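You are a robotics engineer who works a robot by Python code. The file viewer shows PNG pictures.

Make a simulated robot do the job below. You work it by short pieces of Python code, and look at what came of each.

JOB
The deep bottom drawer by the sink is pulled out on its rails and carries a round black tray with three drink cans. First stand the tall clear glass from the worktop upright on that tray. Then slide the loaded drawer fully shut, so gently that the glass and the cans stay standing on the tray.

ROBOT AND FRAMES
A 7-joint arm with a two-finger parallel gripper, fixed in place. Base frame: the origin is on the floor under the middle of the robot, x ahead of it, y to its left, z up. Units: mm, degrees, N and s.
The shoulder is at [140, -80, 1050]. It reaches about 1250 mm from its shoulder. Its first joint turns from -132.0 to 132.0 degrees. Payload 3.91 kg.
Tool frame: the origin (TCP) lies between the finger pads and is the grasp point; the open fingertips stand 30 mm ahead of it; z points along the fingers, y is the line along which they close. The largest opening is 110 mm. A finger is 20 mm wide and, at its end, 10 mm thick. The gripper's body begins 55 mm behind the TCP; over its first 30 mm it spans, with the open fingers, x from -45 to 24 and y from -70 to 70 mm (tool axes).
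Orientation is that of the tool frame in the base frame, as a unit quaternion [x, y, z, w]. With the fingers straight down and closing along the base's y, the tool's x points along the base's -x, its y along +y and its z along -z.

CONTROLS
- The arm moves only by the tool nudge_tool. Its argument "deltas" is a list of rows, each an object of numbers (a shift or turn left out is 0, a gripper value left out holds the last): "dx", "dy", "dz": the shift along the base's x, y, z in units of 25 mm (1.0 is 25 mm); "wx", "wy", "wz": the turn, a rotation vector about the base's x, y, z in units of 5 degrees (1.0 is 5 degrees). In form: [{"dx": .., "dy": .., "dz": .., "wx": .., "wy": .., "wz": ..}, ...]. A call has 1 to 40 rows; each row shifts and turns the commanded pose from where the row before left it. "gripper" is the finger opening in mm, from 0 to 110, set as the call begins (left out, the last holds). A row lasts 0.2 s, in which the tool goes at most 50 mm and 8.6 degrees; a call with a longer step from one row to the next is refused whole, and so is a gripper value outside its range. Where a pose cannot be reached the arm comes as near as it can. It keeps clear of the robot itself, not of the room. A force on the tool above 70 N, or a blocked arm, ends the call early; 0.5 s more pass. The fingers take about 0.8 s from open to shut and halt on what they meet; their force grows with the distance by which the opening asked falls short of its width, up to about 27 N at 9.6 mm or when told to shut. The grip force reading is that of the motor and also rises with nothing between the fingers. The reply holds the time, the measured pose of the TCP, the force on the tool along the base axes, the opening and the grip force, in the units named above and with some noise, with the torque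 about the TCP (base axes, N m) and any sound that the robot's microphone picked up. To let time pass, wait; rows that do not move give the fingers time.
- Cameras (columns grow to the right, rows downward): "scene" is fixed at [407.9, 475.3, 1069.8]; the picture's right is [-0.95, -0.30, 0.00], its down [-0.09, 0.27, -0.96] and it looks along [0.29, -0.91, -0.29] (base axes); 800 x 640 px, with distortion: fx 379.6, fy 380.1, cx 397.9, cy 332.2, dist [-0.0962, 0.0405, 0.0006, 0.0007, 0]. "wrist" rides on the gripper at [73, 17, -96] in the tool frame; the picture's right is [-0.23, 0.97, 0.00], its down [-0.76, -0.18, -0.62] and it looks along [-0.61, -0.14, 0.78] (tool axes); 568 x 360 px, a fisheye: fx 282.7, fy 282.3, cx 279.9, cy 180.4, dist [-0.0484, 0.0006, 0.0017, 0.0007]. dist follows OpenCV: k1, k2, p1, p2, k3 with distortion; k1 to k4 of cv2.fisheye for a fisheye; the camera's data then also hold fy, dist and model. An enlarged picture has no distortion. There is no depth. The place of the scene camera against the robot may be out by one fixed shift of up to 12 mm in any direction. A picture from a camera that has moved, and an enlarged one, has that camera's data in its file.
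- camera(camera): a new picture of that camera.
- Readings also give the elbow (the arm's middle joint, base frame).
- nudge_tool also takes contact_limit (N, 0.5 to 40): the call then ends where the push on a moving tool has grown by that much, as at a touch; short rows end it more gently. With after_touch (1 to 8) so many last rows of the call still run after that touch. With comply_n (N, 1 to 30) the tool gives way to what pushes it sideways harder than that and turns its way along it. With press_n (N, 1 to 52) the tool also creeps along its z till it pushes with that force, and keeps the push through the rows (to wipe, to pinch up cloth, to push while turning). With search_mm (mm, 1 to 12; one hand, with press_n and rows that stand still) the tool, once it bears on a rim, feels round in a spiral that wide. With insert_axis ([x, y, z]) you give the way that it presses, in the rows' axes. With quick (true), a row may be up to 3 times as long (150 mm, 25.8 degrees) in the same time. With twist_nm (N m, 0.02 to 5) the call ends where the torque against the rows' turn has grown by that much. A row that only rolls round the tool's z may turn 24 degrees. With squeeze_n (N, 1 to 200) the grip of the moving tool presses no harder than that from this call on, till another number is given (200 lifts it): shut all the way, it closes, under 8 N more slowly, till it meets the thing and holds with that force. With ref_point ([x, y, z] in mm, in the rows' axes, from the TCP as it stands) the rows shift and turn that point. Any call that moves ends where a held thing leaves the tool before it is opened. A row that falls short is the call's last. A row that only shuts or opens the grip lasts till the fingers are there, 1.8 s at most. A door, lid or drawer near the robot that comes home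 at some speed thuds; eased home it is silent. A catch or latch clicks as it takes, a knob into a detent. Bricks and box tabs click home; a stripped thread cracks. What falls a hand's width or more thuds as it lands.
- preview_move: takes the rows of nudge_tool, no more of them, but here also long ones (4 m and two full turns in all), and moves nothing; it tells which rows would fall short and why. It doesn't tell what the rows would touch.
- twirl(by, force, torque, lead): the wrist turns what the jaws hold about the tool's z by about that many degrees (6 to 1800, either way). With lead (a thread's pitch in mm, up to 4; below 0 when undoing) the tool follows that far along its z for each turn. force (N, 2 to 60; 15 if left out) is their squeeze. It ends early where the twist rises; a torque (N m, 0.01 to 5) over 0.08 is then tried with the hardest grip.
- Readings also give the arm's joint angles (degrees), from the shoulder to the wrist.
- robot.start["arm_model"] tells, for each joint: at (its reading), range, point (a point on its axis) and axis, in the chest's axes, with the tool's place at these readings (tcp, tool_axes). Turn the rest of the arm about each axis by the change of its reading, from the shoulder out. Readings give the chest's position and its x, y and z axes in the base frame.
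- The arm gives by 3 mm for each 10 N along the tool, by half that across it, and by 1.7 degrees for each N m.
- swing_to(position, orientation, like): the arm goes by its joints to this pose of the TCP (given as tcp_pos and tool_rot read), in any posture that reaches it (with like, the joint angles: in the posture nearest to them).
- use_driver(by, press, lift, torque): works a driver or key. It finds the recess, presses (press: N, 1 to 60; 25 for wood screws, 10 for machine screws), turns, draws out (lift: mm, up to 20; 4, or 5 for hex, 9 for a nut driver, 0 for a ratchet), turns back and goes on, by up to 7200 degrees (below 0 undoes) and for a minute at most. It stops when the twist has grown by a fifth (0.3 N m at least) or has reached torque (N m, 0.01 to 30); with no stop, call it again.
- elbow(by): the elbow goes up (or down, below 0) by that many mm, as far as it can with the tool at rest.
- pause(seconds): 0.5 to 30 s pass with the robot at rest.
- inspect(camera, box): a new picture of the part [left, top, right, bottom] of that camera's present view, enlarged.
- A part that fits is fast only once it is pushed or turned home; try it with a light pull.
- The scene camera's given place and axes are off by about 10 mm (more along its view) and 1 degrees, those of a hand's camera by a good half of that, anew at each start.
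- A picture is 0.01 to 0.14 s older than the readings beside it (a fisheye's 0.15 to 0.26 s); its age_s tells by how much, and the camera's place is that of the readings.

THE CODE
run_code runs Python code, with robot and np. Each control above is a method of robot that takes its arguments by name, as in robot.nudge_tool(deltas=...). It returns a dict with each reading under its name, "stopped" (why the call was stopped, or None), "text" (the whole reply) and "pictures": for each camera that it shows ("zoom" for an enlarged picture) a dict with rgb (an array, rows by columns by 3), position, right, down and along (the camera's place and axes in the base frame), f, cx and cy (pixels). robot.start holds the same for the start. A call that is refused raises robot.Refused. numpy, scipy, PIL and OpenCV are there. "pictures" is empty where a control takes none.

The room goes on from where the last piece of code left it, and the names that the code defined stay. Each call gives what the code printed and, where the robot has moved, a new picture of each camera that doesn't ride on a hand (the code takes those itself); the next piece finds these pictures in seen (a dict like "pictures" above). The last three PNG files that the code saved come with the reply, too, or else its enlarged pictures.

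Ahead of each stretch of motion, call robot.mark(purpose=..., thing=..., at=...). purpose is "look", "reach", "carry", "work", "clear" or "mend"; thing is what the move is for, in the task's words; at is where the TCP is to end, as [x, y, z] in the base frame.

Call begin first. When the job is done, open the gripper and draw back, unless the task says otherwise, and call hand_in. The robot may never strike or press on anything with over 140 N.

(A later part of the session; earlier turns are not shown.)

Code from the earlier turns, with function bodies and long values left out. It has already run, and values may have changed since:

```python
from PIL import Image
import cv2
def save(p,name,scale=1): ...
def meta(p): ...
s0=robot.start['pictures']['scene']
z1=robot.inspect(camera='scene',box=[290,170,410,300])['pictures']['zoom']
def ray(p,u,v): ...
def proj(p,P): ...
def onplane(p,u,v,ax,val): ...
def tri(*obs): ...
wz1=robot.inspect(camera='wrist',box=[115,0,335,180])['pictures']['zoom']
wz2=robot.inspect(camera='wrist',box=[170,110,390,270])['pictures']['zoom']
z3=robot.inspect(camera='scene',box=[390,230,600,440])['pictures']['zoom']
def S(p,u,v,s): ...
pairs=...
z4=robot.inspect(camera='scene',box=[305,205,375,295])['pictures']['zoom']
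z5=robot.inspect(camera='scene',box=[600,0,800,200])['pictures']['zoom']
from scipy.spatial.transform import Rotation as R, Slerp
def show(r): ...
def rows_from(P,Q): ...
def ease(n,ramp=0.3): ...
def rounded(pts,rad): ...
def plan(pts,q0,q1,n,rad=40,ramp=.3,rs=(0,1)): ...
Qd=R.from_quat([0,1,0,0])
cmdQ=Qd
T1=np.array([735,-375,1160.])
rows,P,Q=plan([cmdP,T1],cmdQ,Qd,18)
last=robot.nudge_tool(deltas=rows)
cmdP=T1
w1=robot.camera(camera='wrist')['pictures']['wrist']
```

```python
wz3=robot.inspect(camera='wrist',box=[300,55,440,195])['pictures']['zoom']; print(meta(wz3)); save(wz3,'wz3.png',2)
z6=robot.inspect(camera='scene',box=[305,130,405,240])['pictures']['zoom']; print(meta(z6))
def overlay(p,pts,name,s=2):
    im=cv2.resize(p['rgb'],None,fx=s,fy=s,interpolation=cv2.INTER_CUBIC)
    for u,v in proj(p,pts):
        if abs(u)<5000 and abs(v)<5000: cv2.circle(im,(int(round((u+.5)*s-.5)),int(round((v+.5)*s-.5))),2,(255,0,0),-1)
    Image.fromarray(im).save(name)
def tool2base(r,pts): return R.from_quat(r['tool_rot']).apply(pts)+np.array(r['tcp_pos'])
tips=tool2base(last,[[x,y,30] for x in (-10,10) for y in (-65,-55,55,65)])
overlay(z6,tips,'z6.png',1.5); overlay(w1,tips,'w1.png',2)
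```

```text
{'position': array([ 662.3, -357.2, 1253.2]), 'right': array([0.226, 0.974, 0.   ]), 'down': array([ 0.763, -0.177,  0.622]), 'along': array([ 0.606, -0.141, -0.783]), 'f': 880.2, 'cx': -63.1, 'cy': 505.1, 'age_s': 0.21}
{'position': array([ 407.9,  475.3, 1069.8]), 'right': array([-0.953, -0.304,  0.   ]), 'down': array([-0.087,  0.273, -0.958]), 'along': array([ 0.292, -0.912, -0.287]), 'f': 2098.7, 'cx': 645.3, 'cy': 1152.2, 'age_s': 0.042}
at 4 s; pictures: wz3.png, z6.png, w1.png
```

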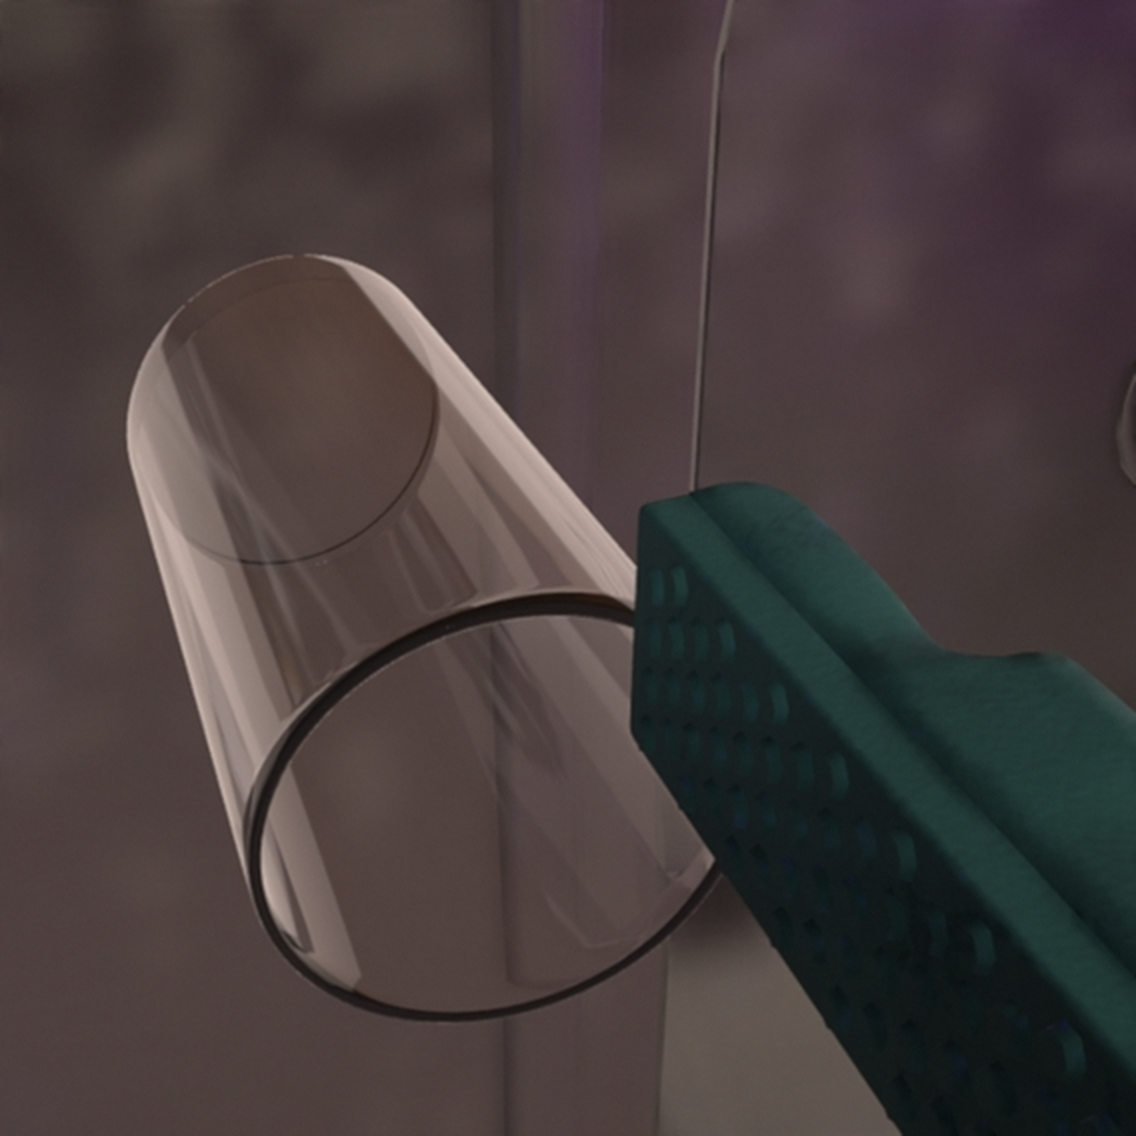

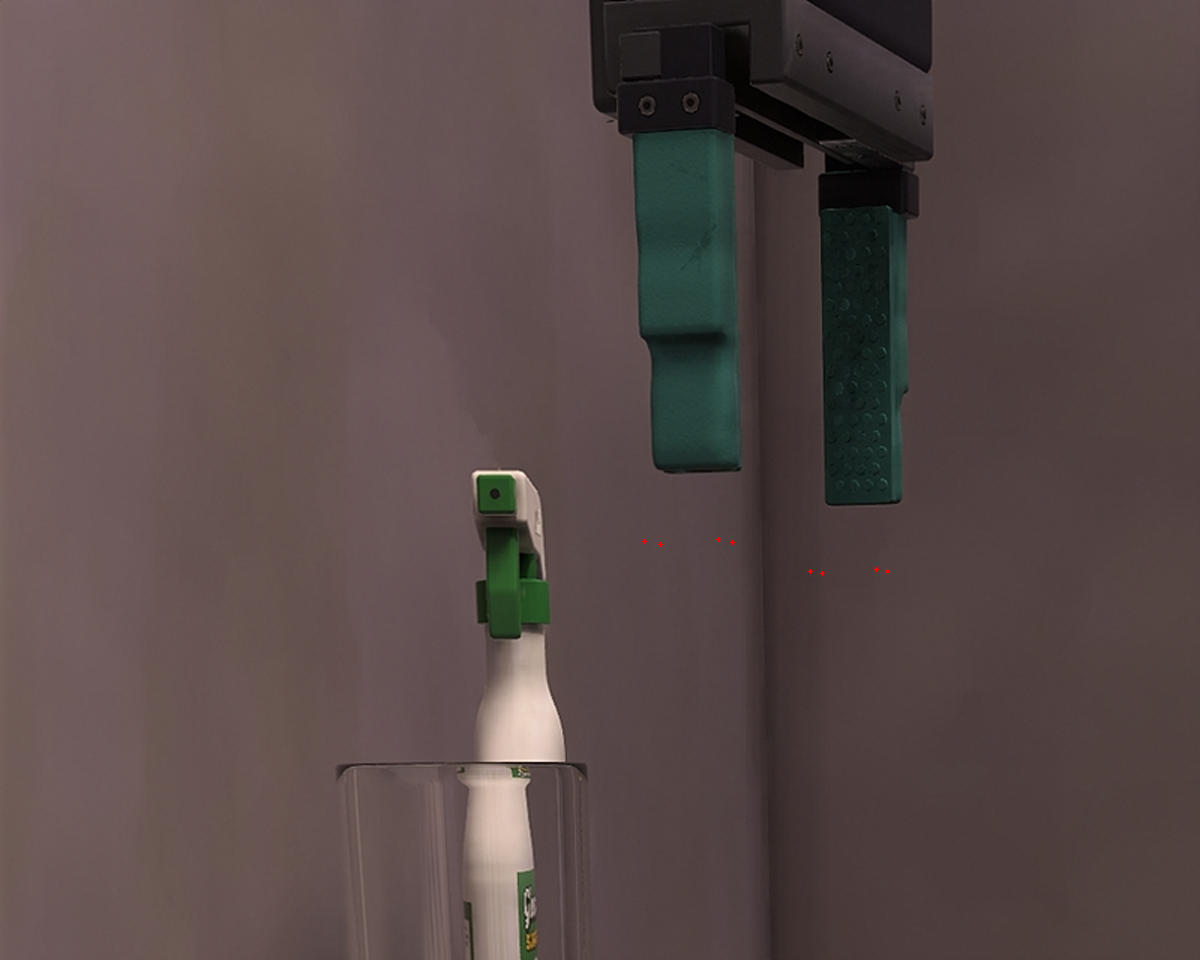

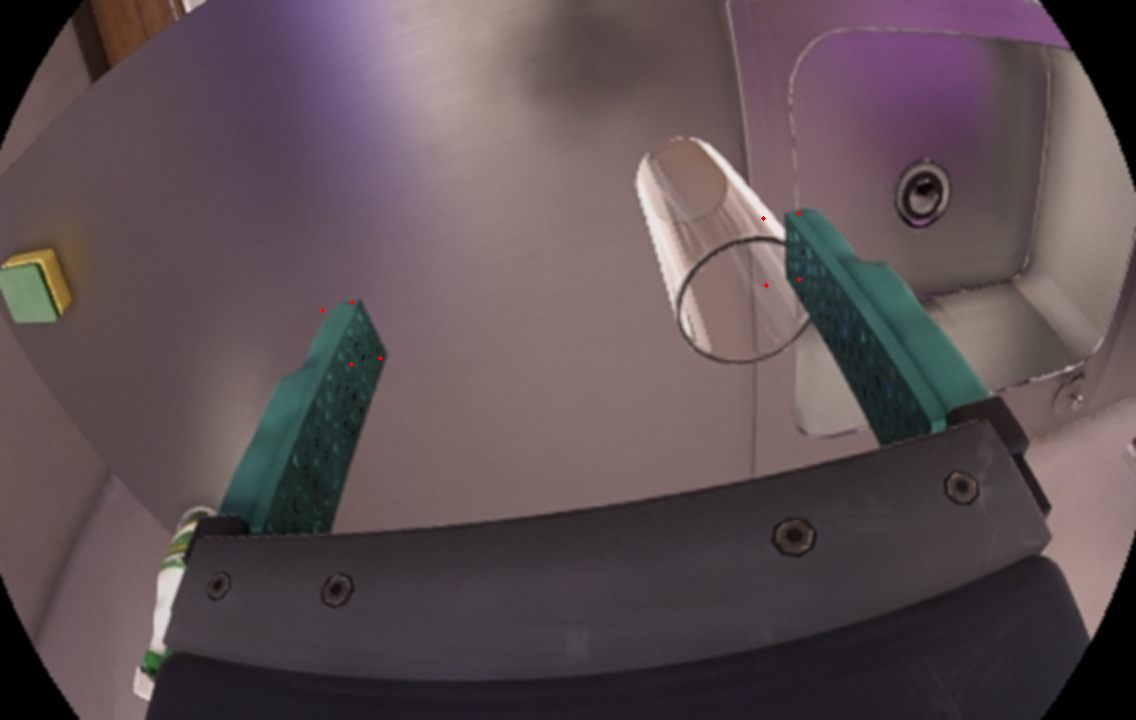

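```python
from scipy.optimize import least_squares
r1=last; r0=robot.start
def iswrist(p): return np.linalg.norm(np.array(p['position'])-s0['position'])>1
def corr(p,x):
    q=dict(p); M=np.stack([p['right'],p['down'],p['along']],1)
    c=x[6:12] if iswrist(p) else x[:6]
    q['position']=np.array(p['position'])+M@c[:3]
    M2=M@R.from_rotvec(np.radians(c[3:6])).as_matrix()
    q['right'],q['down'],q['along']=M2.T
    return q
known=[ # picture obs, 3D point
 (S(z6,826,505,1.5),tool2base(r1,[-10,-55,30])),(S(z6,893,503,1.5),tool2base(r1,[10,-55,30])),
 (S(z6,742,470,1.5),tool2base(r1,[10,55,30])),
 (S(z5,414,828,1.5),tool2base(r0,[-10,-55,30])),(S(z5,467,826,1.5),tool2base(r0,[10,-55,30])),
 (S(z5,510,797,1.5),tool2base(r0,[-10,55,30])),(S(z5,571,794,1.5),tool2base(r0,[10,55,30])),
 (S(w1,359,300,2),tool2base(r1,[10,-55,30])),(S(w1,387,353,2),tool2base(r1,[-10,-55,30])),
 (S(wz3,640,503,2),tool2base(r1,[10,55,30])),(S(wz3,631,738,2),tool2base(r1,[-10,55,30])),
]
rim=[(247,860),(262,790),(310,715),(380,648),(460,610),(550,594),(620,602),(262,925),(310,978),(380,1012),(460,1022),(550,1004),(640,958),(700,903)]
base=[(127,425),(140,368),(186,304),(240,268),(298,254),(350,261),(390,284)]
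names=list(pairs); X0=np.array([tri(*pairs[k])[0] for k in names])
def angres(p,u,v,X):
    o,d=ray(p,u,v); e=X-o; return np.cross(d,e/np.linalg.norm(e)),np.linalg.norm(e)
def tang(p,u,v,c):
    o,d=ray(p,u,v); t=np.dot(c-o[:2],d[:2])/np.dot(d[:2],d[:2]); X=o+t*d
    return np.linalg.norm(X[:2]-c),X[2]
def res(x):
    out=[x[:3]/[8,8,12],x[3:6]/.8,x[6:9]/[4,4,6],x[9:12]/.5]
    gx,gy,zb,zt,rb,rt=x[12:18]; c=np.array([gx,gy])
    for (p,u,v),X in known:
        a,L=angres(corr(p,x),u,v,X); out.append(a*L/(0.6 if iswrist(p) else 1.0))
    for k,X in zip(names,x[18:].reshape(-1,3)):
        for p,u,v in pairs[k]:
            a,L=angres(corr(p,x),u,v,X); out.append(a/0.002)
    q=corr(wz3,x)
    for uv in rim: out.append([(np.linalg.norm(onplane(*S(q,*uv,2),2,zt)[:2]-c)-rt)/.7])
    for uv in base: out.append([(np.linalg.norm(onplane(*S(q,*uv,2),2,zb+1)[:2]-c)-rb)/.8])
    q=corr(z4,x)
    for uv,r_,z_ in (((417,137),rt,zt),((735,136),rt,zt),((469,866),rb,zb+1),((754,858),rb,zb+1)):
        d,z=tang(*S(q,*uv,1.5),c); out.append([(d-r_)/.5,(z-z_)/1.])
    return np.concatenate([np.ravel(o) for o in out])
x0=np.concatenate([np.zeros(12),[805,-320,905,1058,32,37],X0.ravel()])
sol=least_squares(res,x0); cal=sol.x
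sd=np.sqrt(np.diag(np.linalg.inv(sol.jac.T@sol.jac)))
print(sol.cost,cal[:6],cal[6:12]); print('glass',cal[12:18],sd[12:18])
print(sol.fun[12:45].reshape(-1,3)); print(sol.fun[-29:])
for k,X in zip(names,cal[18:].reshape(-1,3)): print(k,X.round(1))
```

```text
17.131078068824532 [-5.976 -2.482 26.744 -0.674 -0.078  0.248] [-4.718  0.371  4.395 -0.171  0.214  0.172]
glass [ 801.769 -311.454  910.812 1059.63    29.852   31.89 ] [0.525 0.672 1.13  0.703 0.313 0.208]
[[-0.571 -0.189  0.28 ]
 [-0.592 -0.201  0.039]
 [-0.084 -0.122 -1.056]
 [-0.063 -0.167 -1.956]
 [-0.017 -0.03  -0.371]
 [ 0.251  0.013  0.848]
 [ 0.456  0.082  2.192]
 [ 0.693  0.812 -0.105]
 [ 0.008 -1.234  0.698]
 [-0.356  0.493 -0.007]
 [-0.432  0.053 -0.271]]
[ 0.003 -0.465 -0.871  0.336  0.532  0.566  0.304  0.148 -0.432 -0.315
  0.195 -0.034 -0.183 -0.291  0.336  0.007 -0.505 -0.496 -0.503 -0.632
 -0.937 -0.165  0.705  0.527  0.557  0.949 -0.289  0.758 -0.508]
green top [ 383.4 -642.1  299.7]
teal top [ 501.4 -563.7  298.6]
yellow top [ 579.3 -681.7  298.8]
floor back -y [ 659.  -988.2  184.1]
side top back -y [ 660.5 -995.2  323.9]
h1 +y end [ 581.7 -631.   804.8]
h2 +y end [ 582.1 -631.7  657.8]
h3 +y end [ 581.9 -631.2  511.5]
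h1 -y end [ 580.1 -831.4  804.8]
h2 -y end [ 580.8 -832.3  657.7]
h3 -y end [ 581.1 -832.5  511.7]
h1 +y foot [ 619.3 -650.5  805.7]
h1 -y foot [ 618.8 -811.6  804.8]
h3 +y foot [ 619.2 -651.2  510.9]
h3 -y foot [ 618.8 -811.6  511.4]
seam 1 [ 619.6 -428.3  731. ]
seam 2 [ 620.2 -430.5  583.8]
table corner [ 307.8 -283.6  837.2]
at 4 s; pictures: none, as the robot has not moved
```

```python
G=np.array([801.8,-311.5,1032.])
rows,P,Q=plan([cmdP,[G[0],G[1],1135],G],cmdQ,Qd,12,rad=35,ramp=.4)
print(P.round(0))
robot.mark(purpose='reach',thing='tall clear glass',at=G.tolist())
last=robot.nudge_tool(deltas=rows); show(last); cmdP=G.copy(); r2=last
w2=robot.camera(camera='wrist')['pictures']['wrist']
def circ(c,r,z,n=36): t=np.linspace(0,2*np.pi,n,endpoint=False); return np.stack([c[0]+r*np.cos(t),c[1]+r*np.sin(t),np.full(n,z)],1)
gp=np.vstack([circ(G,31.9,1059.6),circ(G,29.9,911)])
overlay(corr(w2,cal),gp,'w2.png',2)
z7=robot.inspect(camera='scene',box=[290,180,390,300])['pictures']['zoom']; save(z7,'z7.png',1.5)
```

```text
len 189, max step 25.9 mm 0.0 deg
[[ 735. -375. 1160.]
 [ 736. -374. 1160.]
 [ 740. -370. 1158.]
 [ 750. -361. 1155.]
 [ 765. -347. 1149.]
 [ 783. -330. 1142.]
 [ 797. -316. 1125.]
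 [ 802. -312. 1100.]
 [ 802. -312. 1074.]
 [ 802. -312. 1053.]
 [ 802. -312. 1039.]
 [ 802. -312. 1033.]
 [ 802. -312. 1032.]]
{'stopped': None, 'clock': 6.7, 'tcp_pos': [801.7, -310.3, 1032.0], 'wrist_force': [0.7, -0.5, -1.0], 'torque': [0.0, -0.01, 0.03], 'grip_width': 110.0, 'gripper_force': 0.0, 'joint angles': [42.8, 29.8, 31.0, 101.9, -18.6, 53.5, -3.9], 'elbow': [374.4, -267.3, 1502.0]} [0. 1. 0. 0.]
at 7 s; pictures: scene, w2.png, z7.png
```

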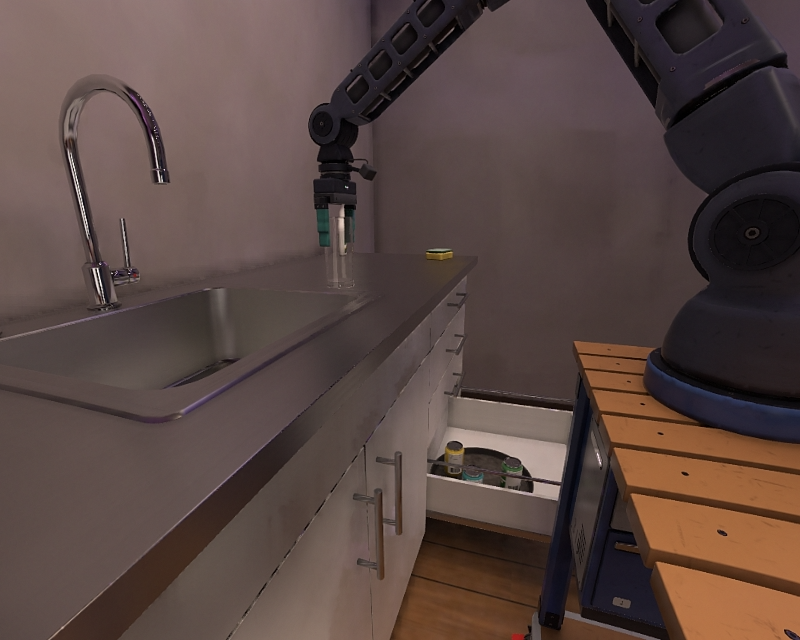

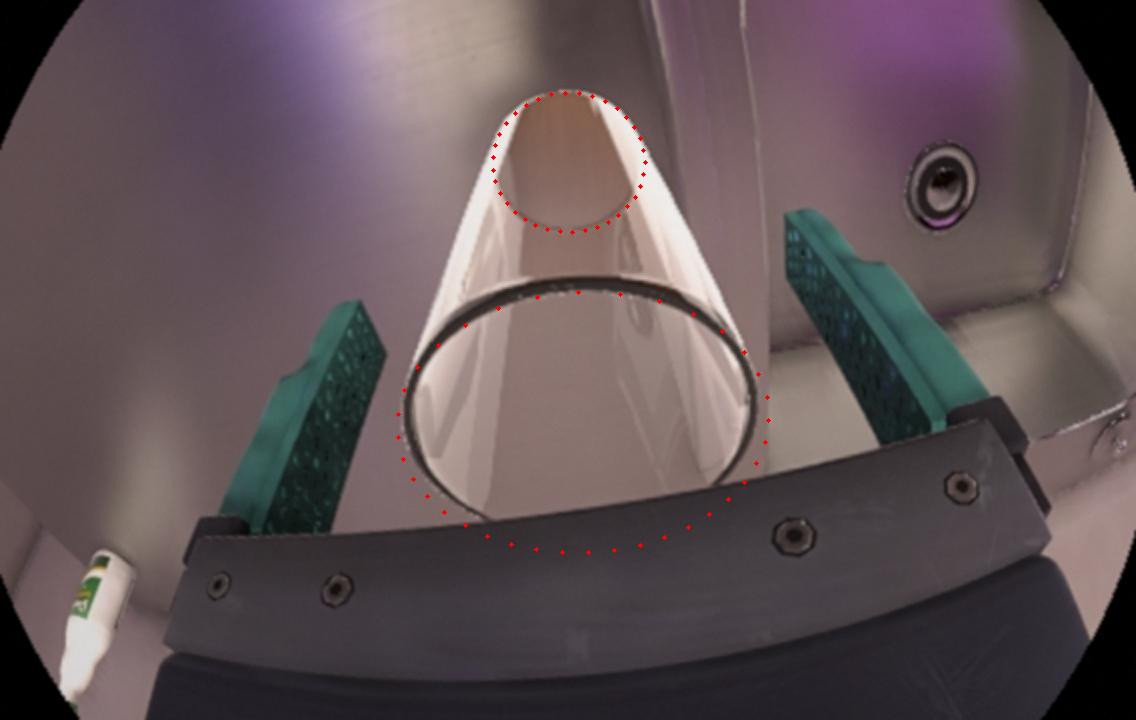

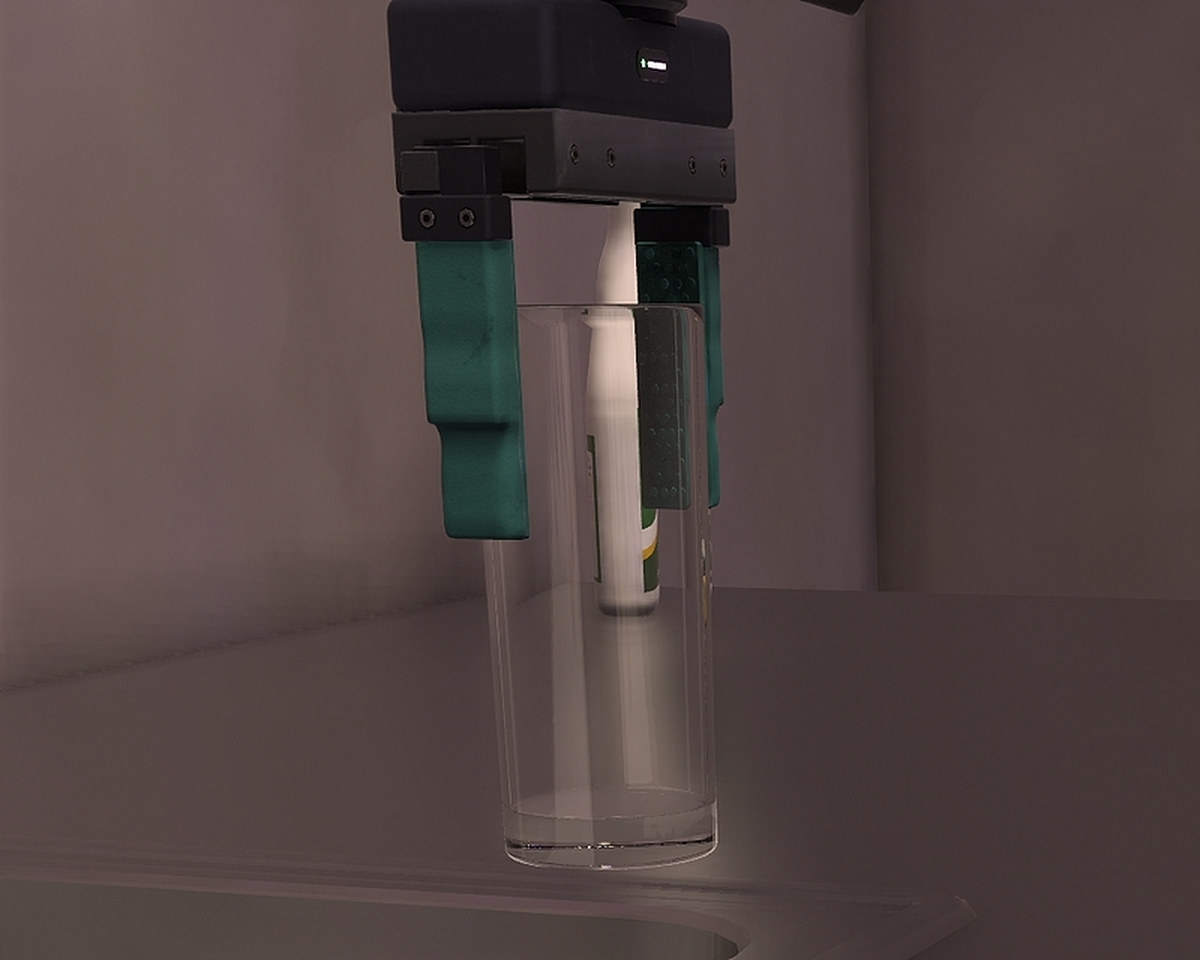

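```python
last=robot.nudge_tool(deltas=[dict(gripper=0)],squeeze_n=16); show(last)
print(last['text'])
q=corr(wz1,cal)
def fitc(P):
    A=np.c_[2*P[:,:2],np.ones(len(P))]; s=np.linalg.lstsq(A,(P[:,:2]**2).sum(1),rcond=None)[0]; return s[:2],np.sqrt(s[2]+s[:2]@s[:2])
T=np.array([onplane(*S(q,*uv,2),2,203) for uv in ((645,725),(800,571),(974,740),(690,843),(700,607),(920,617),(925,850))])
print('tray',fitc(T))
print('front',[onplane(*S(q,*uv,2),2,436).round(0) for uv in ((195,558),(209,582),(988,337),(991,366))])
print('lower corner of drawer3 +y',onplane(*S(corr(wz2,cal),803,362,2),0,619.5))
for z in (350,365,380): print('handle',z,[onplane(*S(q,*uv,2),2,z).round(0) for uv in ((433,419),(694,348),(484,467),(685,410))])
```

```text
Traceback (most recent call last):
  File "code10", line 2, in <module>
    last=robot.nudge_tool(deltas=[dict(gripper=0)],squeeze_n=16); show(last)
Refused: a row must be an object with the names that the interface gives
at 7 s; pictures: none, as the robot has not moved
```

```python
last=robot.nudge_tool(deltas=[dict(dx=0)],gripper=0,squeeze_n=16); show(last)
print(last['text'])
q=corr(wz1,cal)
def fitc(P):
    A=np.c_[2*P[:,:2],np.ones(len(P))]; s=np.linalg.lstsq(A,(P[:,:2]**2).sum(1),rcond=None)[0]; return s[:2],np.sqrt(s[2]+s[:2]@s[:2])
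T=np.array([onplane(*S(q,*uv,2),2,203) for uv in ((645,725),(800,571),(974,740),(690,843),(700,607),(920,617),(925,850))])
print('tray',fitc(T))
print('front',[onplane(*S(q,*uv,2),2,436).round(0) for uv in ((195,558),(209,582),(988,337),(991,366))])
print('lower corner of drawer3 +y',onplane(*S(corr(wz2,cal),803,362,2),0,619.5))
for z in (350,365,380): print('handle',z,[onplane(*S(q,*uv,2),2,z).round(0) for uv in ((433,419),(694,348),(484,467),(685,410))])
```

```text
{'stopped': None, 'clock': 8.8, 'tcp_pos': [800.7, -310.6, 1031.4], 'wrist_force': [-0.8, -0.5, 0.3], 'torque': [-0.04, 0.05, 0.01], 'grip_width': 63.5, 'gripper_force': 16.5, 'joint angles': [42.7, 29.7, 30.9, 102.0, -18.6, 53.4, -3.9], 'elbow': [375.4, -269.7, 1498.7]} [ 0.     1.    -0.001 -0.001]
clock: 8.8
tcp_pos: [800.7, -310.6, 1031.4]
tool_rot: [0.0, 1.0, -0.001, -0.001]
wrist_force: [-0.8, -0.5, 0.3]
mean force: [0.17, -0.22, 0.3]
torque: [-0.04, 0.05, 0.01]
grip_width: 63.5
gripper_force: 16.5
joint angles: [42.7, 29.7, 30.9, 102.0, -18.6, 53.4, -3.9]
elbow: [375.4, -269.7, 1498.7]
joints allow a turn about the tool's z of: [240.0, -200.0]
chest position: [140.8, 0.6, 1049.3]
chest axes: [[1.0, -0.0001, -0.0001], [0.0001, 1.0, 0.0], [0.0001, 0.0, 1.0]]
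tray (array([ 481.192, -663.36 ]), np.float64(176.31315715763748))
front [array([  144., -1031.,   436.]), array([  161., -1032.,   436.]), array([ 144., -431.,  436.]), array([ 161., -432.,  436.])]
lower corner of drawer3 +y [ 619.5   -429.919  442.383]
handle 350 [array([ 107., -848.,  350.]), array([ 109., -638.,  350.]), array([ 145., -825.,  350.]), array([ 145., -658.,  350.])]
handle 365 [array([ 106., -842.,  365.]), array([ 109., -636.,  365.]), array([ 144., -820.,  365.]), array([ 144., -655.,  365.])]
handle 380 [array([ 105., -836.,  380.]), array([ 108., -633.,  380.]), array([ 143., -814.,  380.]), array([ 142., -653.,  380.])]
at 9 s; pictures: scene
```

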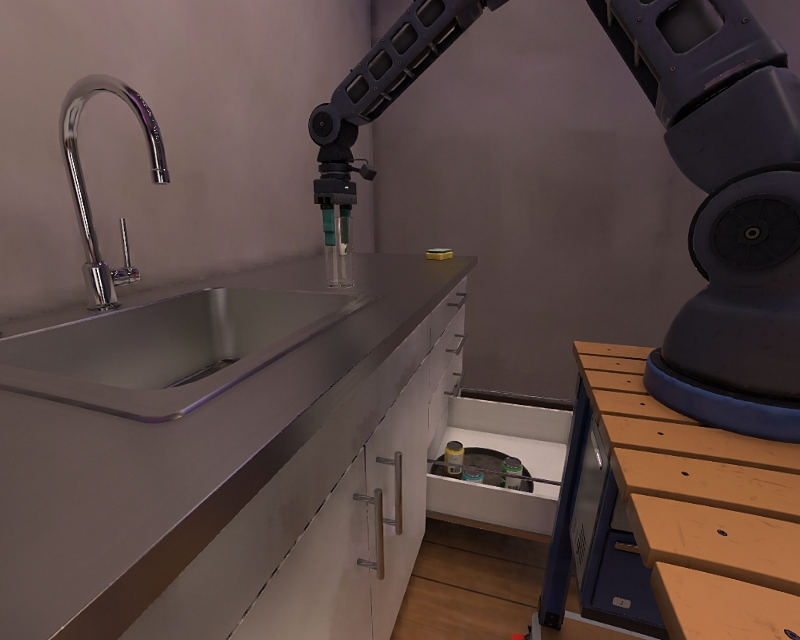

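```python
w3=robot.camera(camera='wrist')['pictures']['wrist']
T2=np.array([462,-745,440.])
rows,P,Q=plan([cmdP,cmdP+[0,0,85],[440,-725,1105],T2],cmdQ,Qd,36,rad=[55,130],ramp=.22)
print(P.round(0))
print(robot.preview_move(deltas=rows)['text'])
```

```text
len 1231, max step 43.8 mm 0.0 deg
[[ 802. -312. 1032.]
 [ 802. -312. 1033.]
 [ 802. -312. 1036.]
 [ 802. -312. 1046.]
 [ 802. -312. 1064.]
 [ 798. -315. 1090.]
 [ 782. -334. 1113.]
 [ 756. -364. 1115.]
 [ 727. -397. 1115.]
 [ 698. -430. 1114.]
 [ 669. -463. 1113.]
 [ 641. -496. 1112.]
 [ 612. -529. 1111.]
 [ 583. -562. 1110.]
 [ 554. -595. 1109.]
 [ 525. -628. 1108.]
 [ 497. -661. 1102.]
 [ 471. -691. 1085.]
 [ 453. -714. 1052.]
 [ 445. -726. 1011.]
 [ 445. -729.  967.]
 [ 446. -730.  924.]
 [ 447. -732.  880.]
 [ 449. -733.  836.]
 [ 450. -734.  792.]
 [ 452. -736.  748.]
 [ 453. -737.  705.]
 [ 455. -738.  661.]
 [ 456. -740.  617.]
 [ 458. -741.  574.]
 [ 459. -742.  533.]
 [ 460. -743.  499.]
 [ 461. -744.  472.]
 [ 462. -745.  454.]
 [ 462. -745.  444.]
 [ 462. -745.  441.]
 [ 462. -745.  440.]]
every row is in reach
at 9 s; pictures: scene
```

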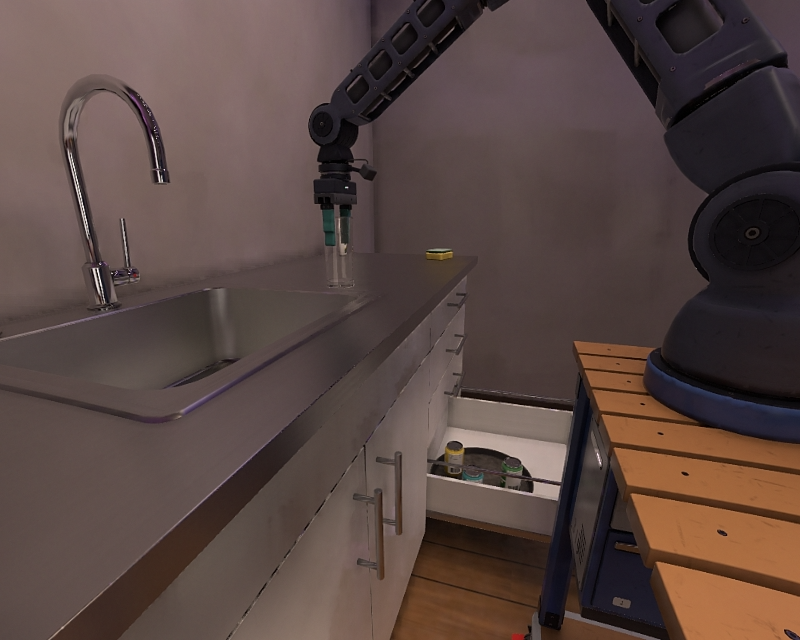

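```python
am=robot.start['arm_model']; CH=np.array([140.2,0,1050.])
def fk(qd):
    Rm=np.eye(3); t=np.zeros(3); pts=[];axs=[]
    for i in range(7):
        p=np.array(am['point'][i]); a=np.array(am['axis'][i]); a=a/np.linalg.norm(a)
        pts.append(Rm@p+t+CH); axs.append(Rm@a)
        Ri=R.from_rotvec(a*np.radians(qd[i]-am['at'][i])).as_matrix()
        t=Rm@(p-Ri@p)+t; Rm=Rm@Ri
    return Rm@np.array(am['tcp'])+t+CH,R.from_matrix(Rm@np.array(am['tool_axes']).T),np.array(pts),np.array(axs)
def simu(q,P,Q,k=0):
    q=np.array(q,float); out=[]
    for p,r in zip(P,Q):
        for it in range(8):
            t,rr,pts,axs=fk(q)
            J=np.vstack([np.cross(axs,(t-pts)/1000).T,axs.T]); e=np.r_[(p-t)/1000,(r*rr.inv()).as_rotvec()]
            Ji=np.linalg.pinv(J); dq=Ji@e*(0.5 if it<5 else 1)
            if it==0 and k: dq+=(np.eye(7)-Ji@J)@np.radians(np.array(am['at'])-q)*k
            q+=np.degrees(dq)
        out.append((q.copy(),fk(q)[2]))
    return out
_,Pa,Qa=plan([r0['tcp_pos'],T1],Qd,Qd,18)
o=simu(am['at'],Pa,Qa); print(o[-1][0],o[-1][1][3],r1['joint angles'],r1['elbow'])
o=simu(last['joint angles'],P,Q)
for q_,pts in o[::4]: print(q_.round(0),pts[3].round(0),pts[5].round(0))
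```

```text
len 611, max step 48.5 mm 0.0 deg
[ 53.073  19.466  33.275 100.407 -11.773  63.624 -16.03 ] [ 289.026 -237.352 1547.636] [52.0, 19.2, 31.8, 100.6, -11.2, 63.4, -16.5] [290.9, -236.1, 1549.1]
[ 43.  30.  31. 102. -19.  53.  -4.] [ 378. -268. 1500.] [ 802. -311. 1237.]
[ 43.  28.  32. 100. -17.  56.  -5.] [ 365. -260. 1510.] [ 802. -312. 1269.]
[ 54.  22.  32. 103. -13.  59. -17.] [ 298. -257. 1538.] [ 727. -397. 1320.]
[ 67.  20.  29. 105. -11.  58. -33.] [ 245. -276. 1545.] [ 612. -529. 1316.]
[ 79.  23.  26. 101. -12.  58. -49.] [ 207. -319. 1533.] [ 497. -661. 1307.]
[ 81.  34.  22. 102. -16.  48. -52.] [ 208. -409. 1476.] [ 445. -729. 1172.]
[ 77.  47.  16. 102. -22.  34. -47.] [ 249. -492. 1387.] [ 450. -734.  997.]
[ 73.  63.  11.  95. -25.  24. -45.] [ 296. -555. 1260.] [ 456. -740.  822.]
[ 71.  77.   9.  85. -26.  20. -44.] [ 323. -584. 1132.] [ 461. -744.  677.]
[ 70.  80.   9.  82. -26.  20. -44.] [ 327. -587. 1101.] [ 462. -745.  645.]
at 9 s; pictures: none, as the robot has not moved
```

```python
robot.mark(purpose='carry',thing='tall clear glass',at=[463,-746,310])
last=robot.nudge_tool(deltas=rows); show(last); cmdP=T2.copy(); r4=last
w4=robot.camera(camera='wrist')['pictures']['wrist']
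tp=np.vstack([circ([481,-663],176,203,72),circ([383.4,-642.1],27,299.7,18),circ([501.4,-563.7],27,299,18),circ([579.3,-681.7],27,299,18),circ(cmdP,30,188,18)])
overlay(corr(w4,cal),tp,'w4.png',2)
z8=robot.inspect(camera='scene',box=[410,370,590,540])['pictures']['zoom']; overlay(corr(z8,cal),np.vstack([circ(cmdP,30,188,18),circ(last['tcp_pos'],30,last['tcp_pos'][2]-121,12)]),'z8.png',1.5)
```

```text
{'stopped': None, 'clock': 16.3, 'tcp_pos': [461.0, -743.7, 438.6], 'wrist_force': [0.7, 0.2, -2.8], 'torque': [0.01, 0.0, -0.05], 'grip_width': 63.5, 'gripper_force': 16.7, 'joint angles': [70.3, 79.9, 8.5, 82.4, -25.7, 19.6, -44.4], 'elbow': [331.7, -586.1, 1101.0]} [0. 1. 0. 0.]
at 16 s; pictures: scene, w4.png, z8.png
```

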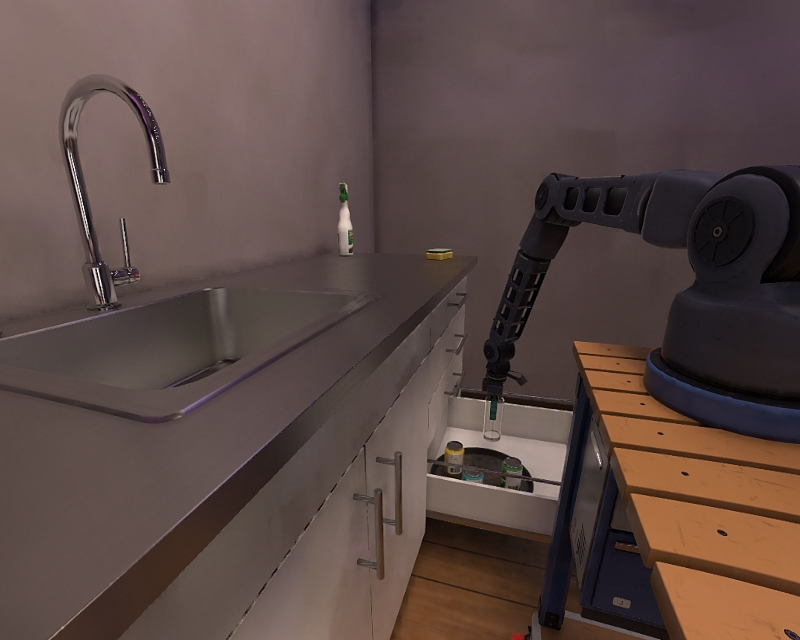

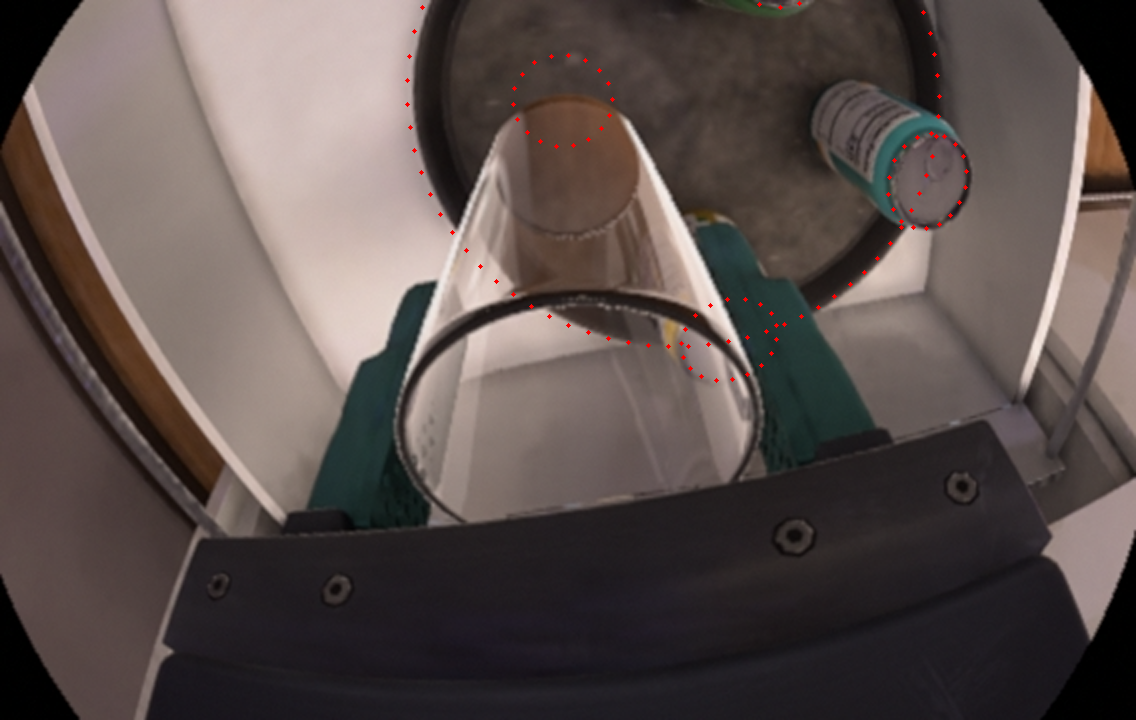

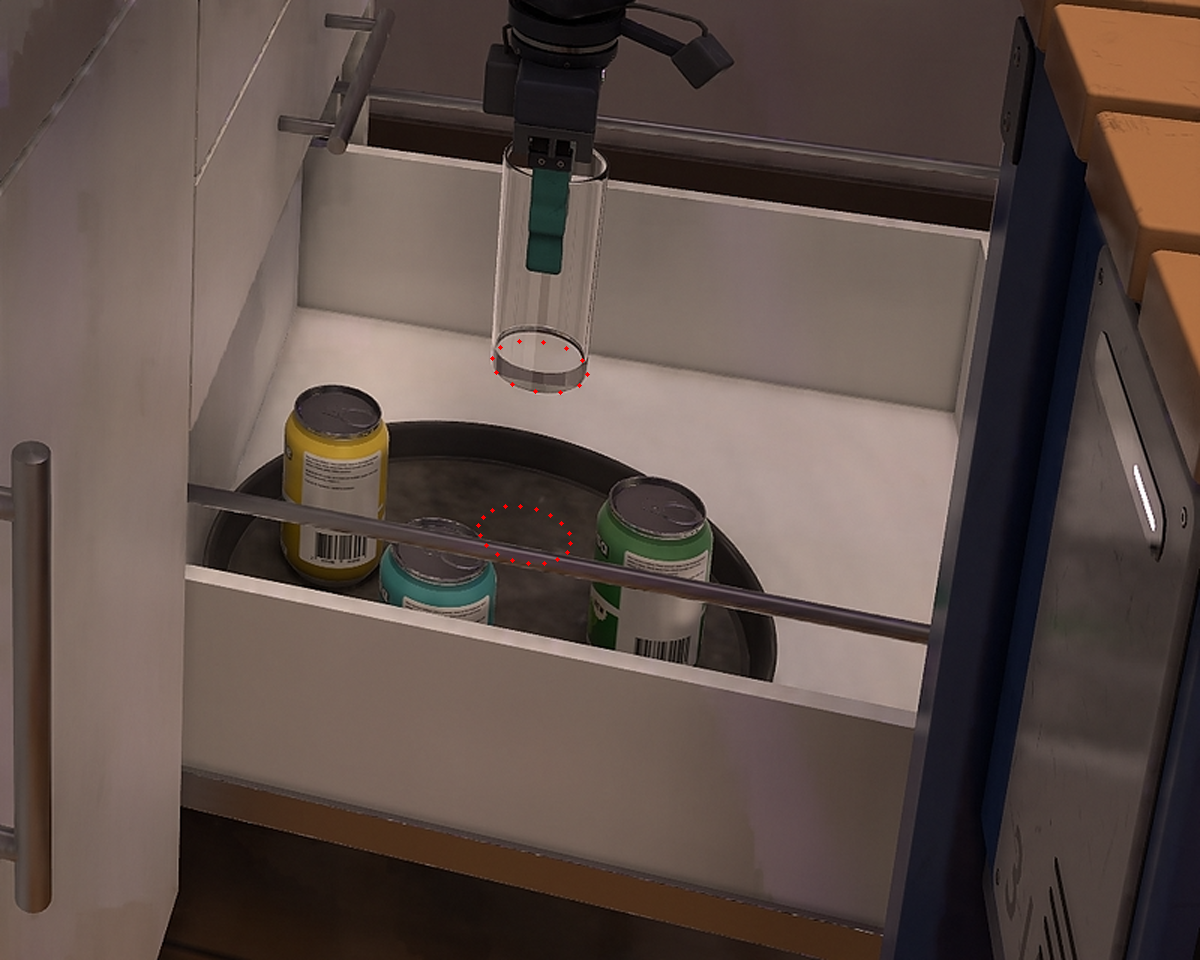

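```python
T3=np.array([463,-746,325.])
rows,P,Q=plan([cmdP,T3],cmdQ,Qd,8,ramp=.45)
last=robot.nudge_tool(deltas=rows); show(last); cmdP=T3.copy()
if last['stopped'] is None and last['wrist_force'][2]<0:
    last=robot.nudge_tool(deltas=[dict(dz=-2.2/25)]*15,contact_limit=2.5); show(last)
w5=robot.camera(camera='wrist')['pictures']['wrist']; save(w5,'w5.png',2)
z9=robot.inspect(camera='scene',box=[430,410,550,510])['pictures']['zoom']; save(z9,'z9.png',1.5)
```

```text
len 115, max step 25.8 mm 0.0 deg
{'stopped': None, 'clock': 18.3, 'tcp_pos': [461.3, -745.4, 324.2], 'wrist_force': [0.4, 0.4, -2.6], 'torque': [0.01, 0.01, 0.0], 'grip_width': 63.5, 'gripper_force': 15.6, 'joint angles': [69.9, 92.1, 8.5, 69.9, -25.8, 19.8, -45.7], 'elbow': [331.7, -585.9, 988.6]} [0. 1. 0. 0.]
{'stopped': "stopped in row 8: the force on the tool changed by as much as was asked; the commanded pose now lies on the row's line, as far along as the tool got", 'clock': 20.4, 'tcp_pos': [461.9, -744.3, 311.6], 'wrist_force': [-0.1, 0.7, -1.9], 'torque': [0.0, 0.01, 0.01], 'grip_width': 63.5, 'gripper_force': 16.3, 'joint angles': [69.8, 93.6, 8.5, 68.3, -25.8, 20.0, -45.9], 'elbow': [330.9, -580.1, 970.4]} [0. 1. 0. 0.]
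at 20 s; pictures: scene, w5.png, z9.png
```

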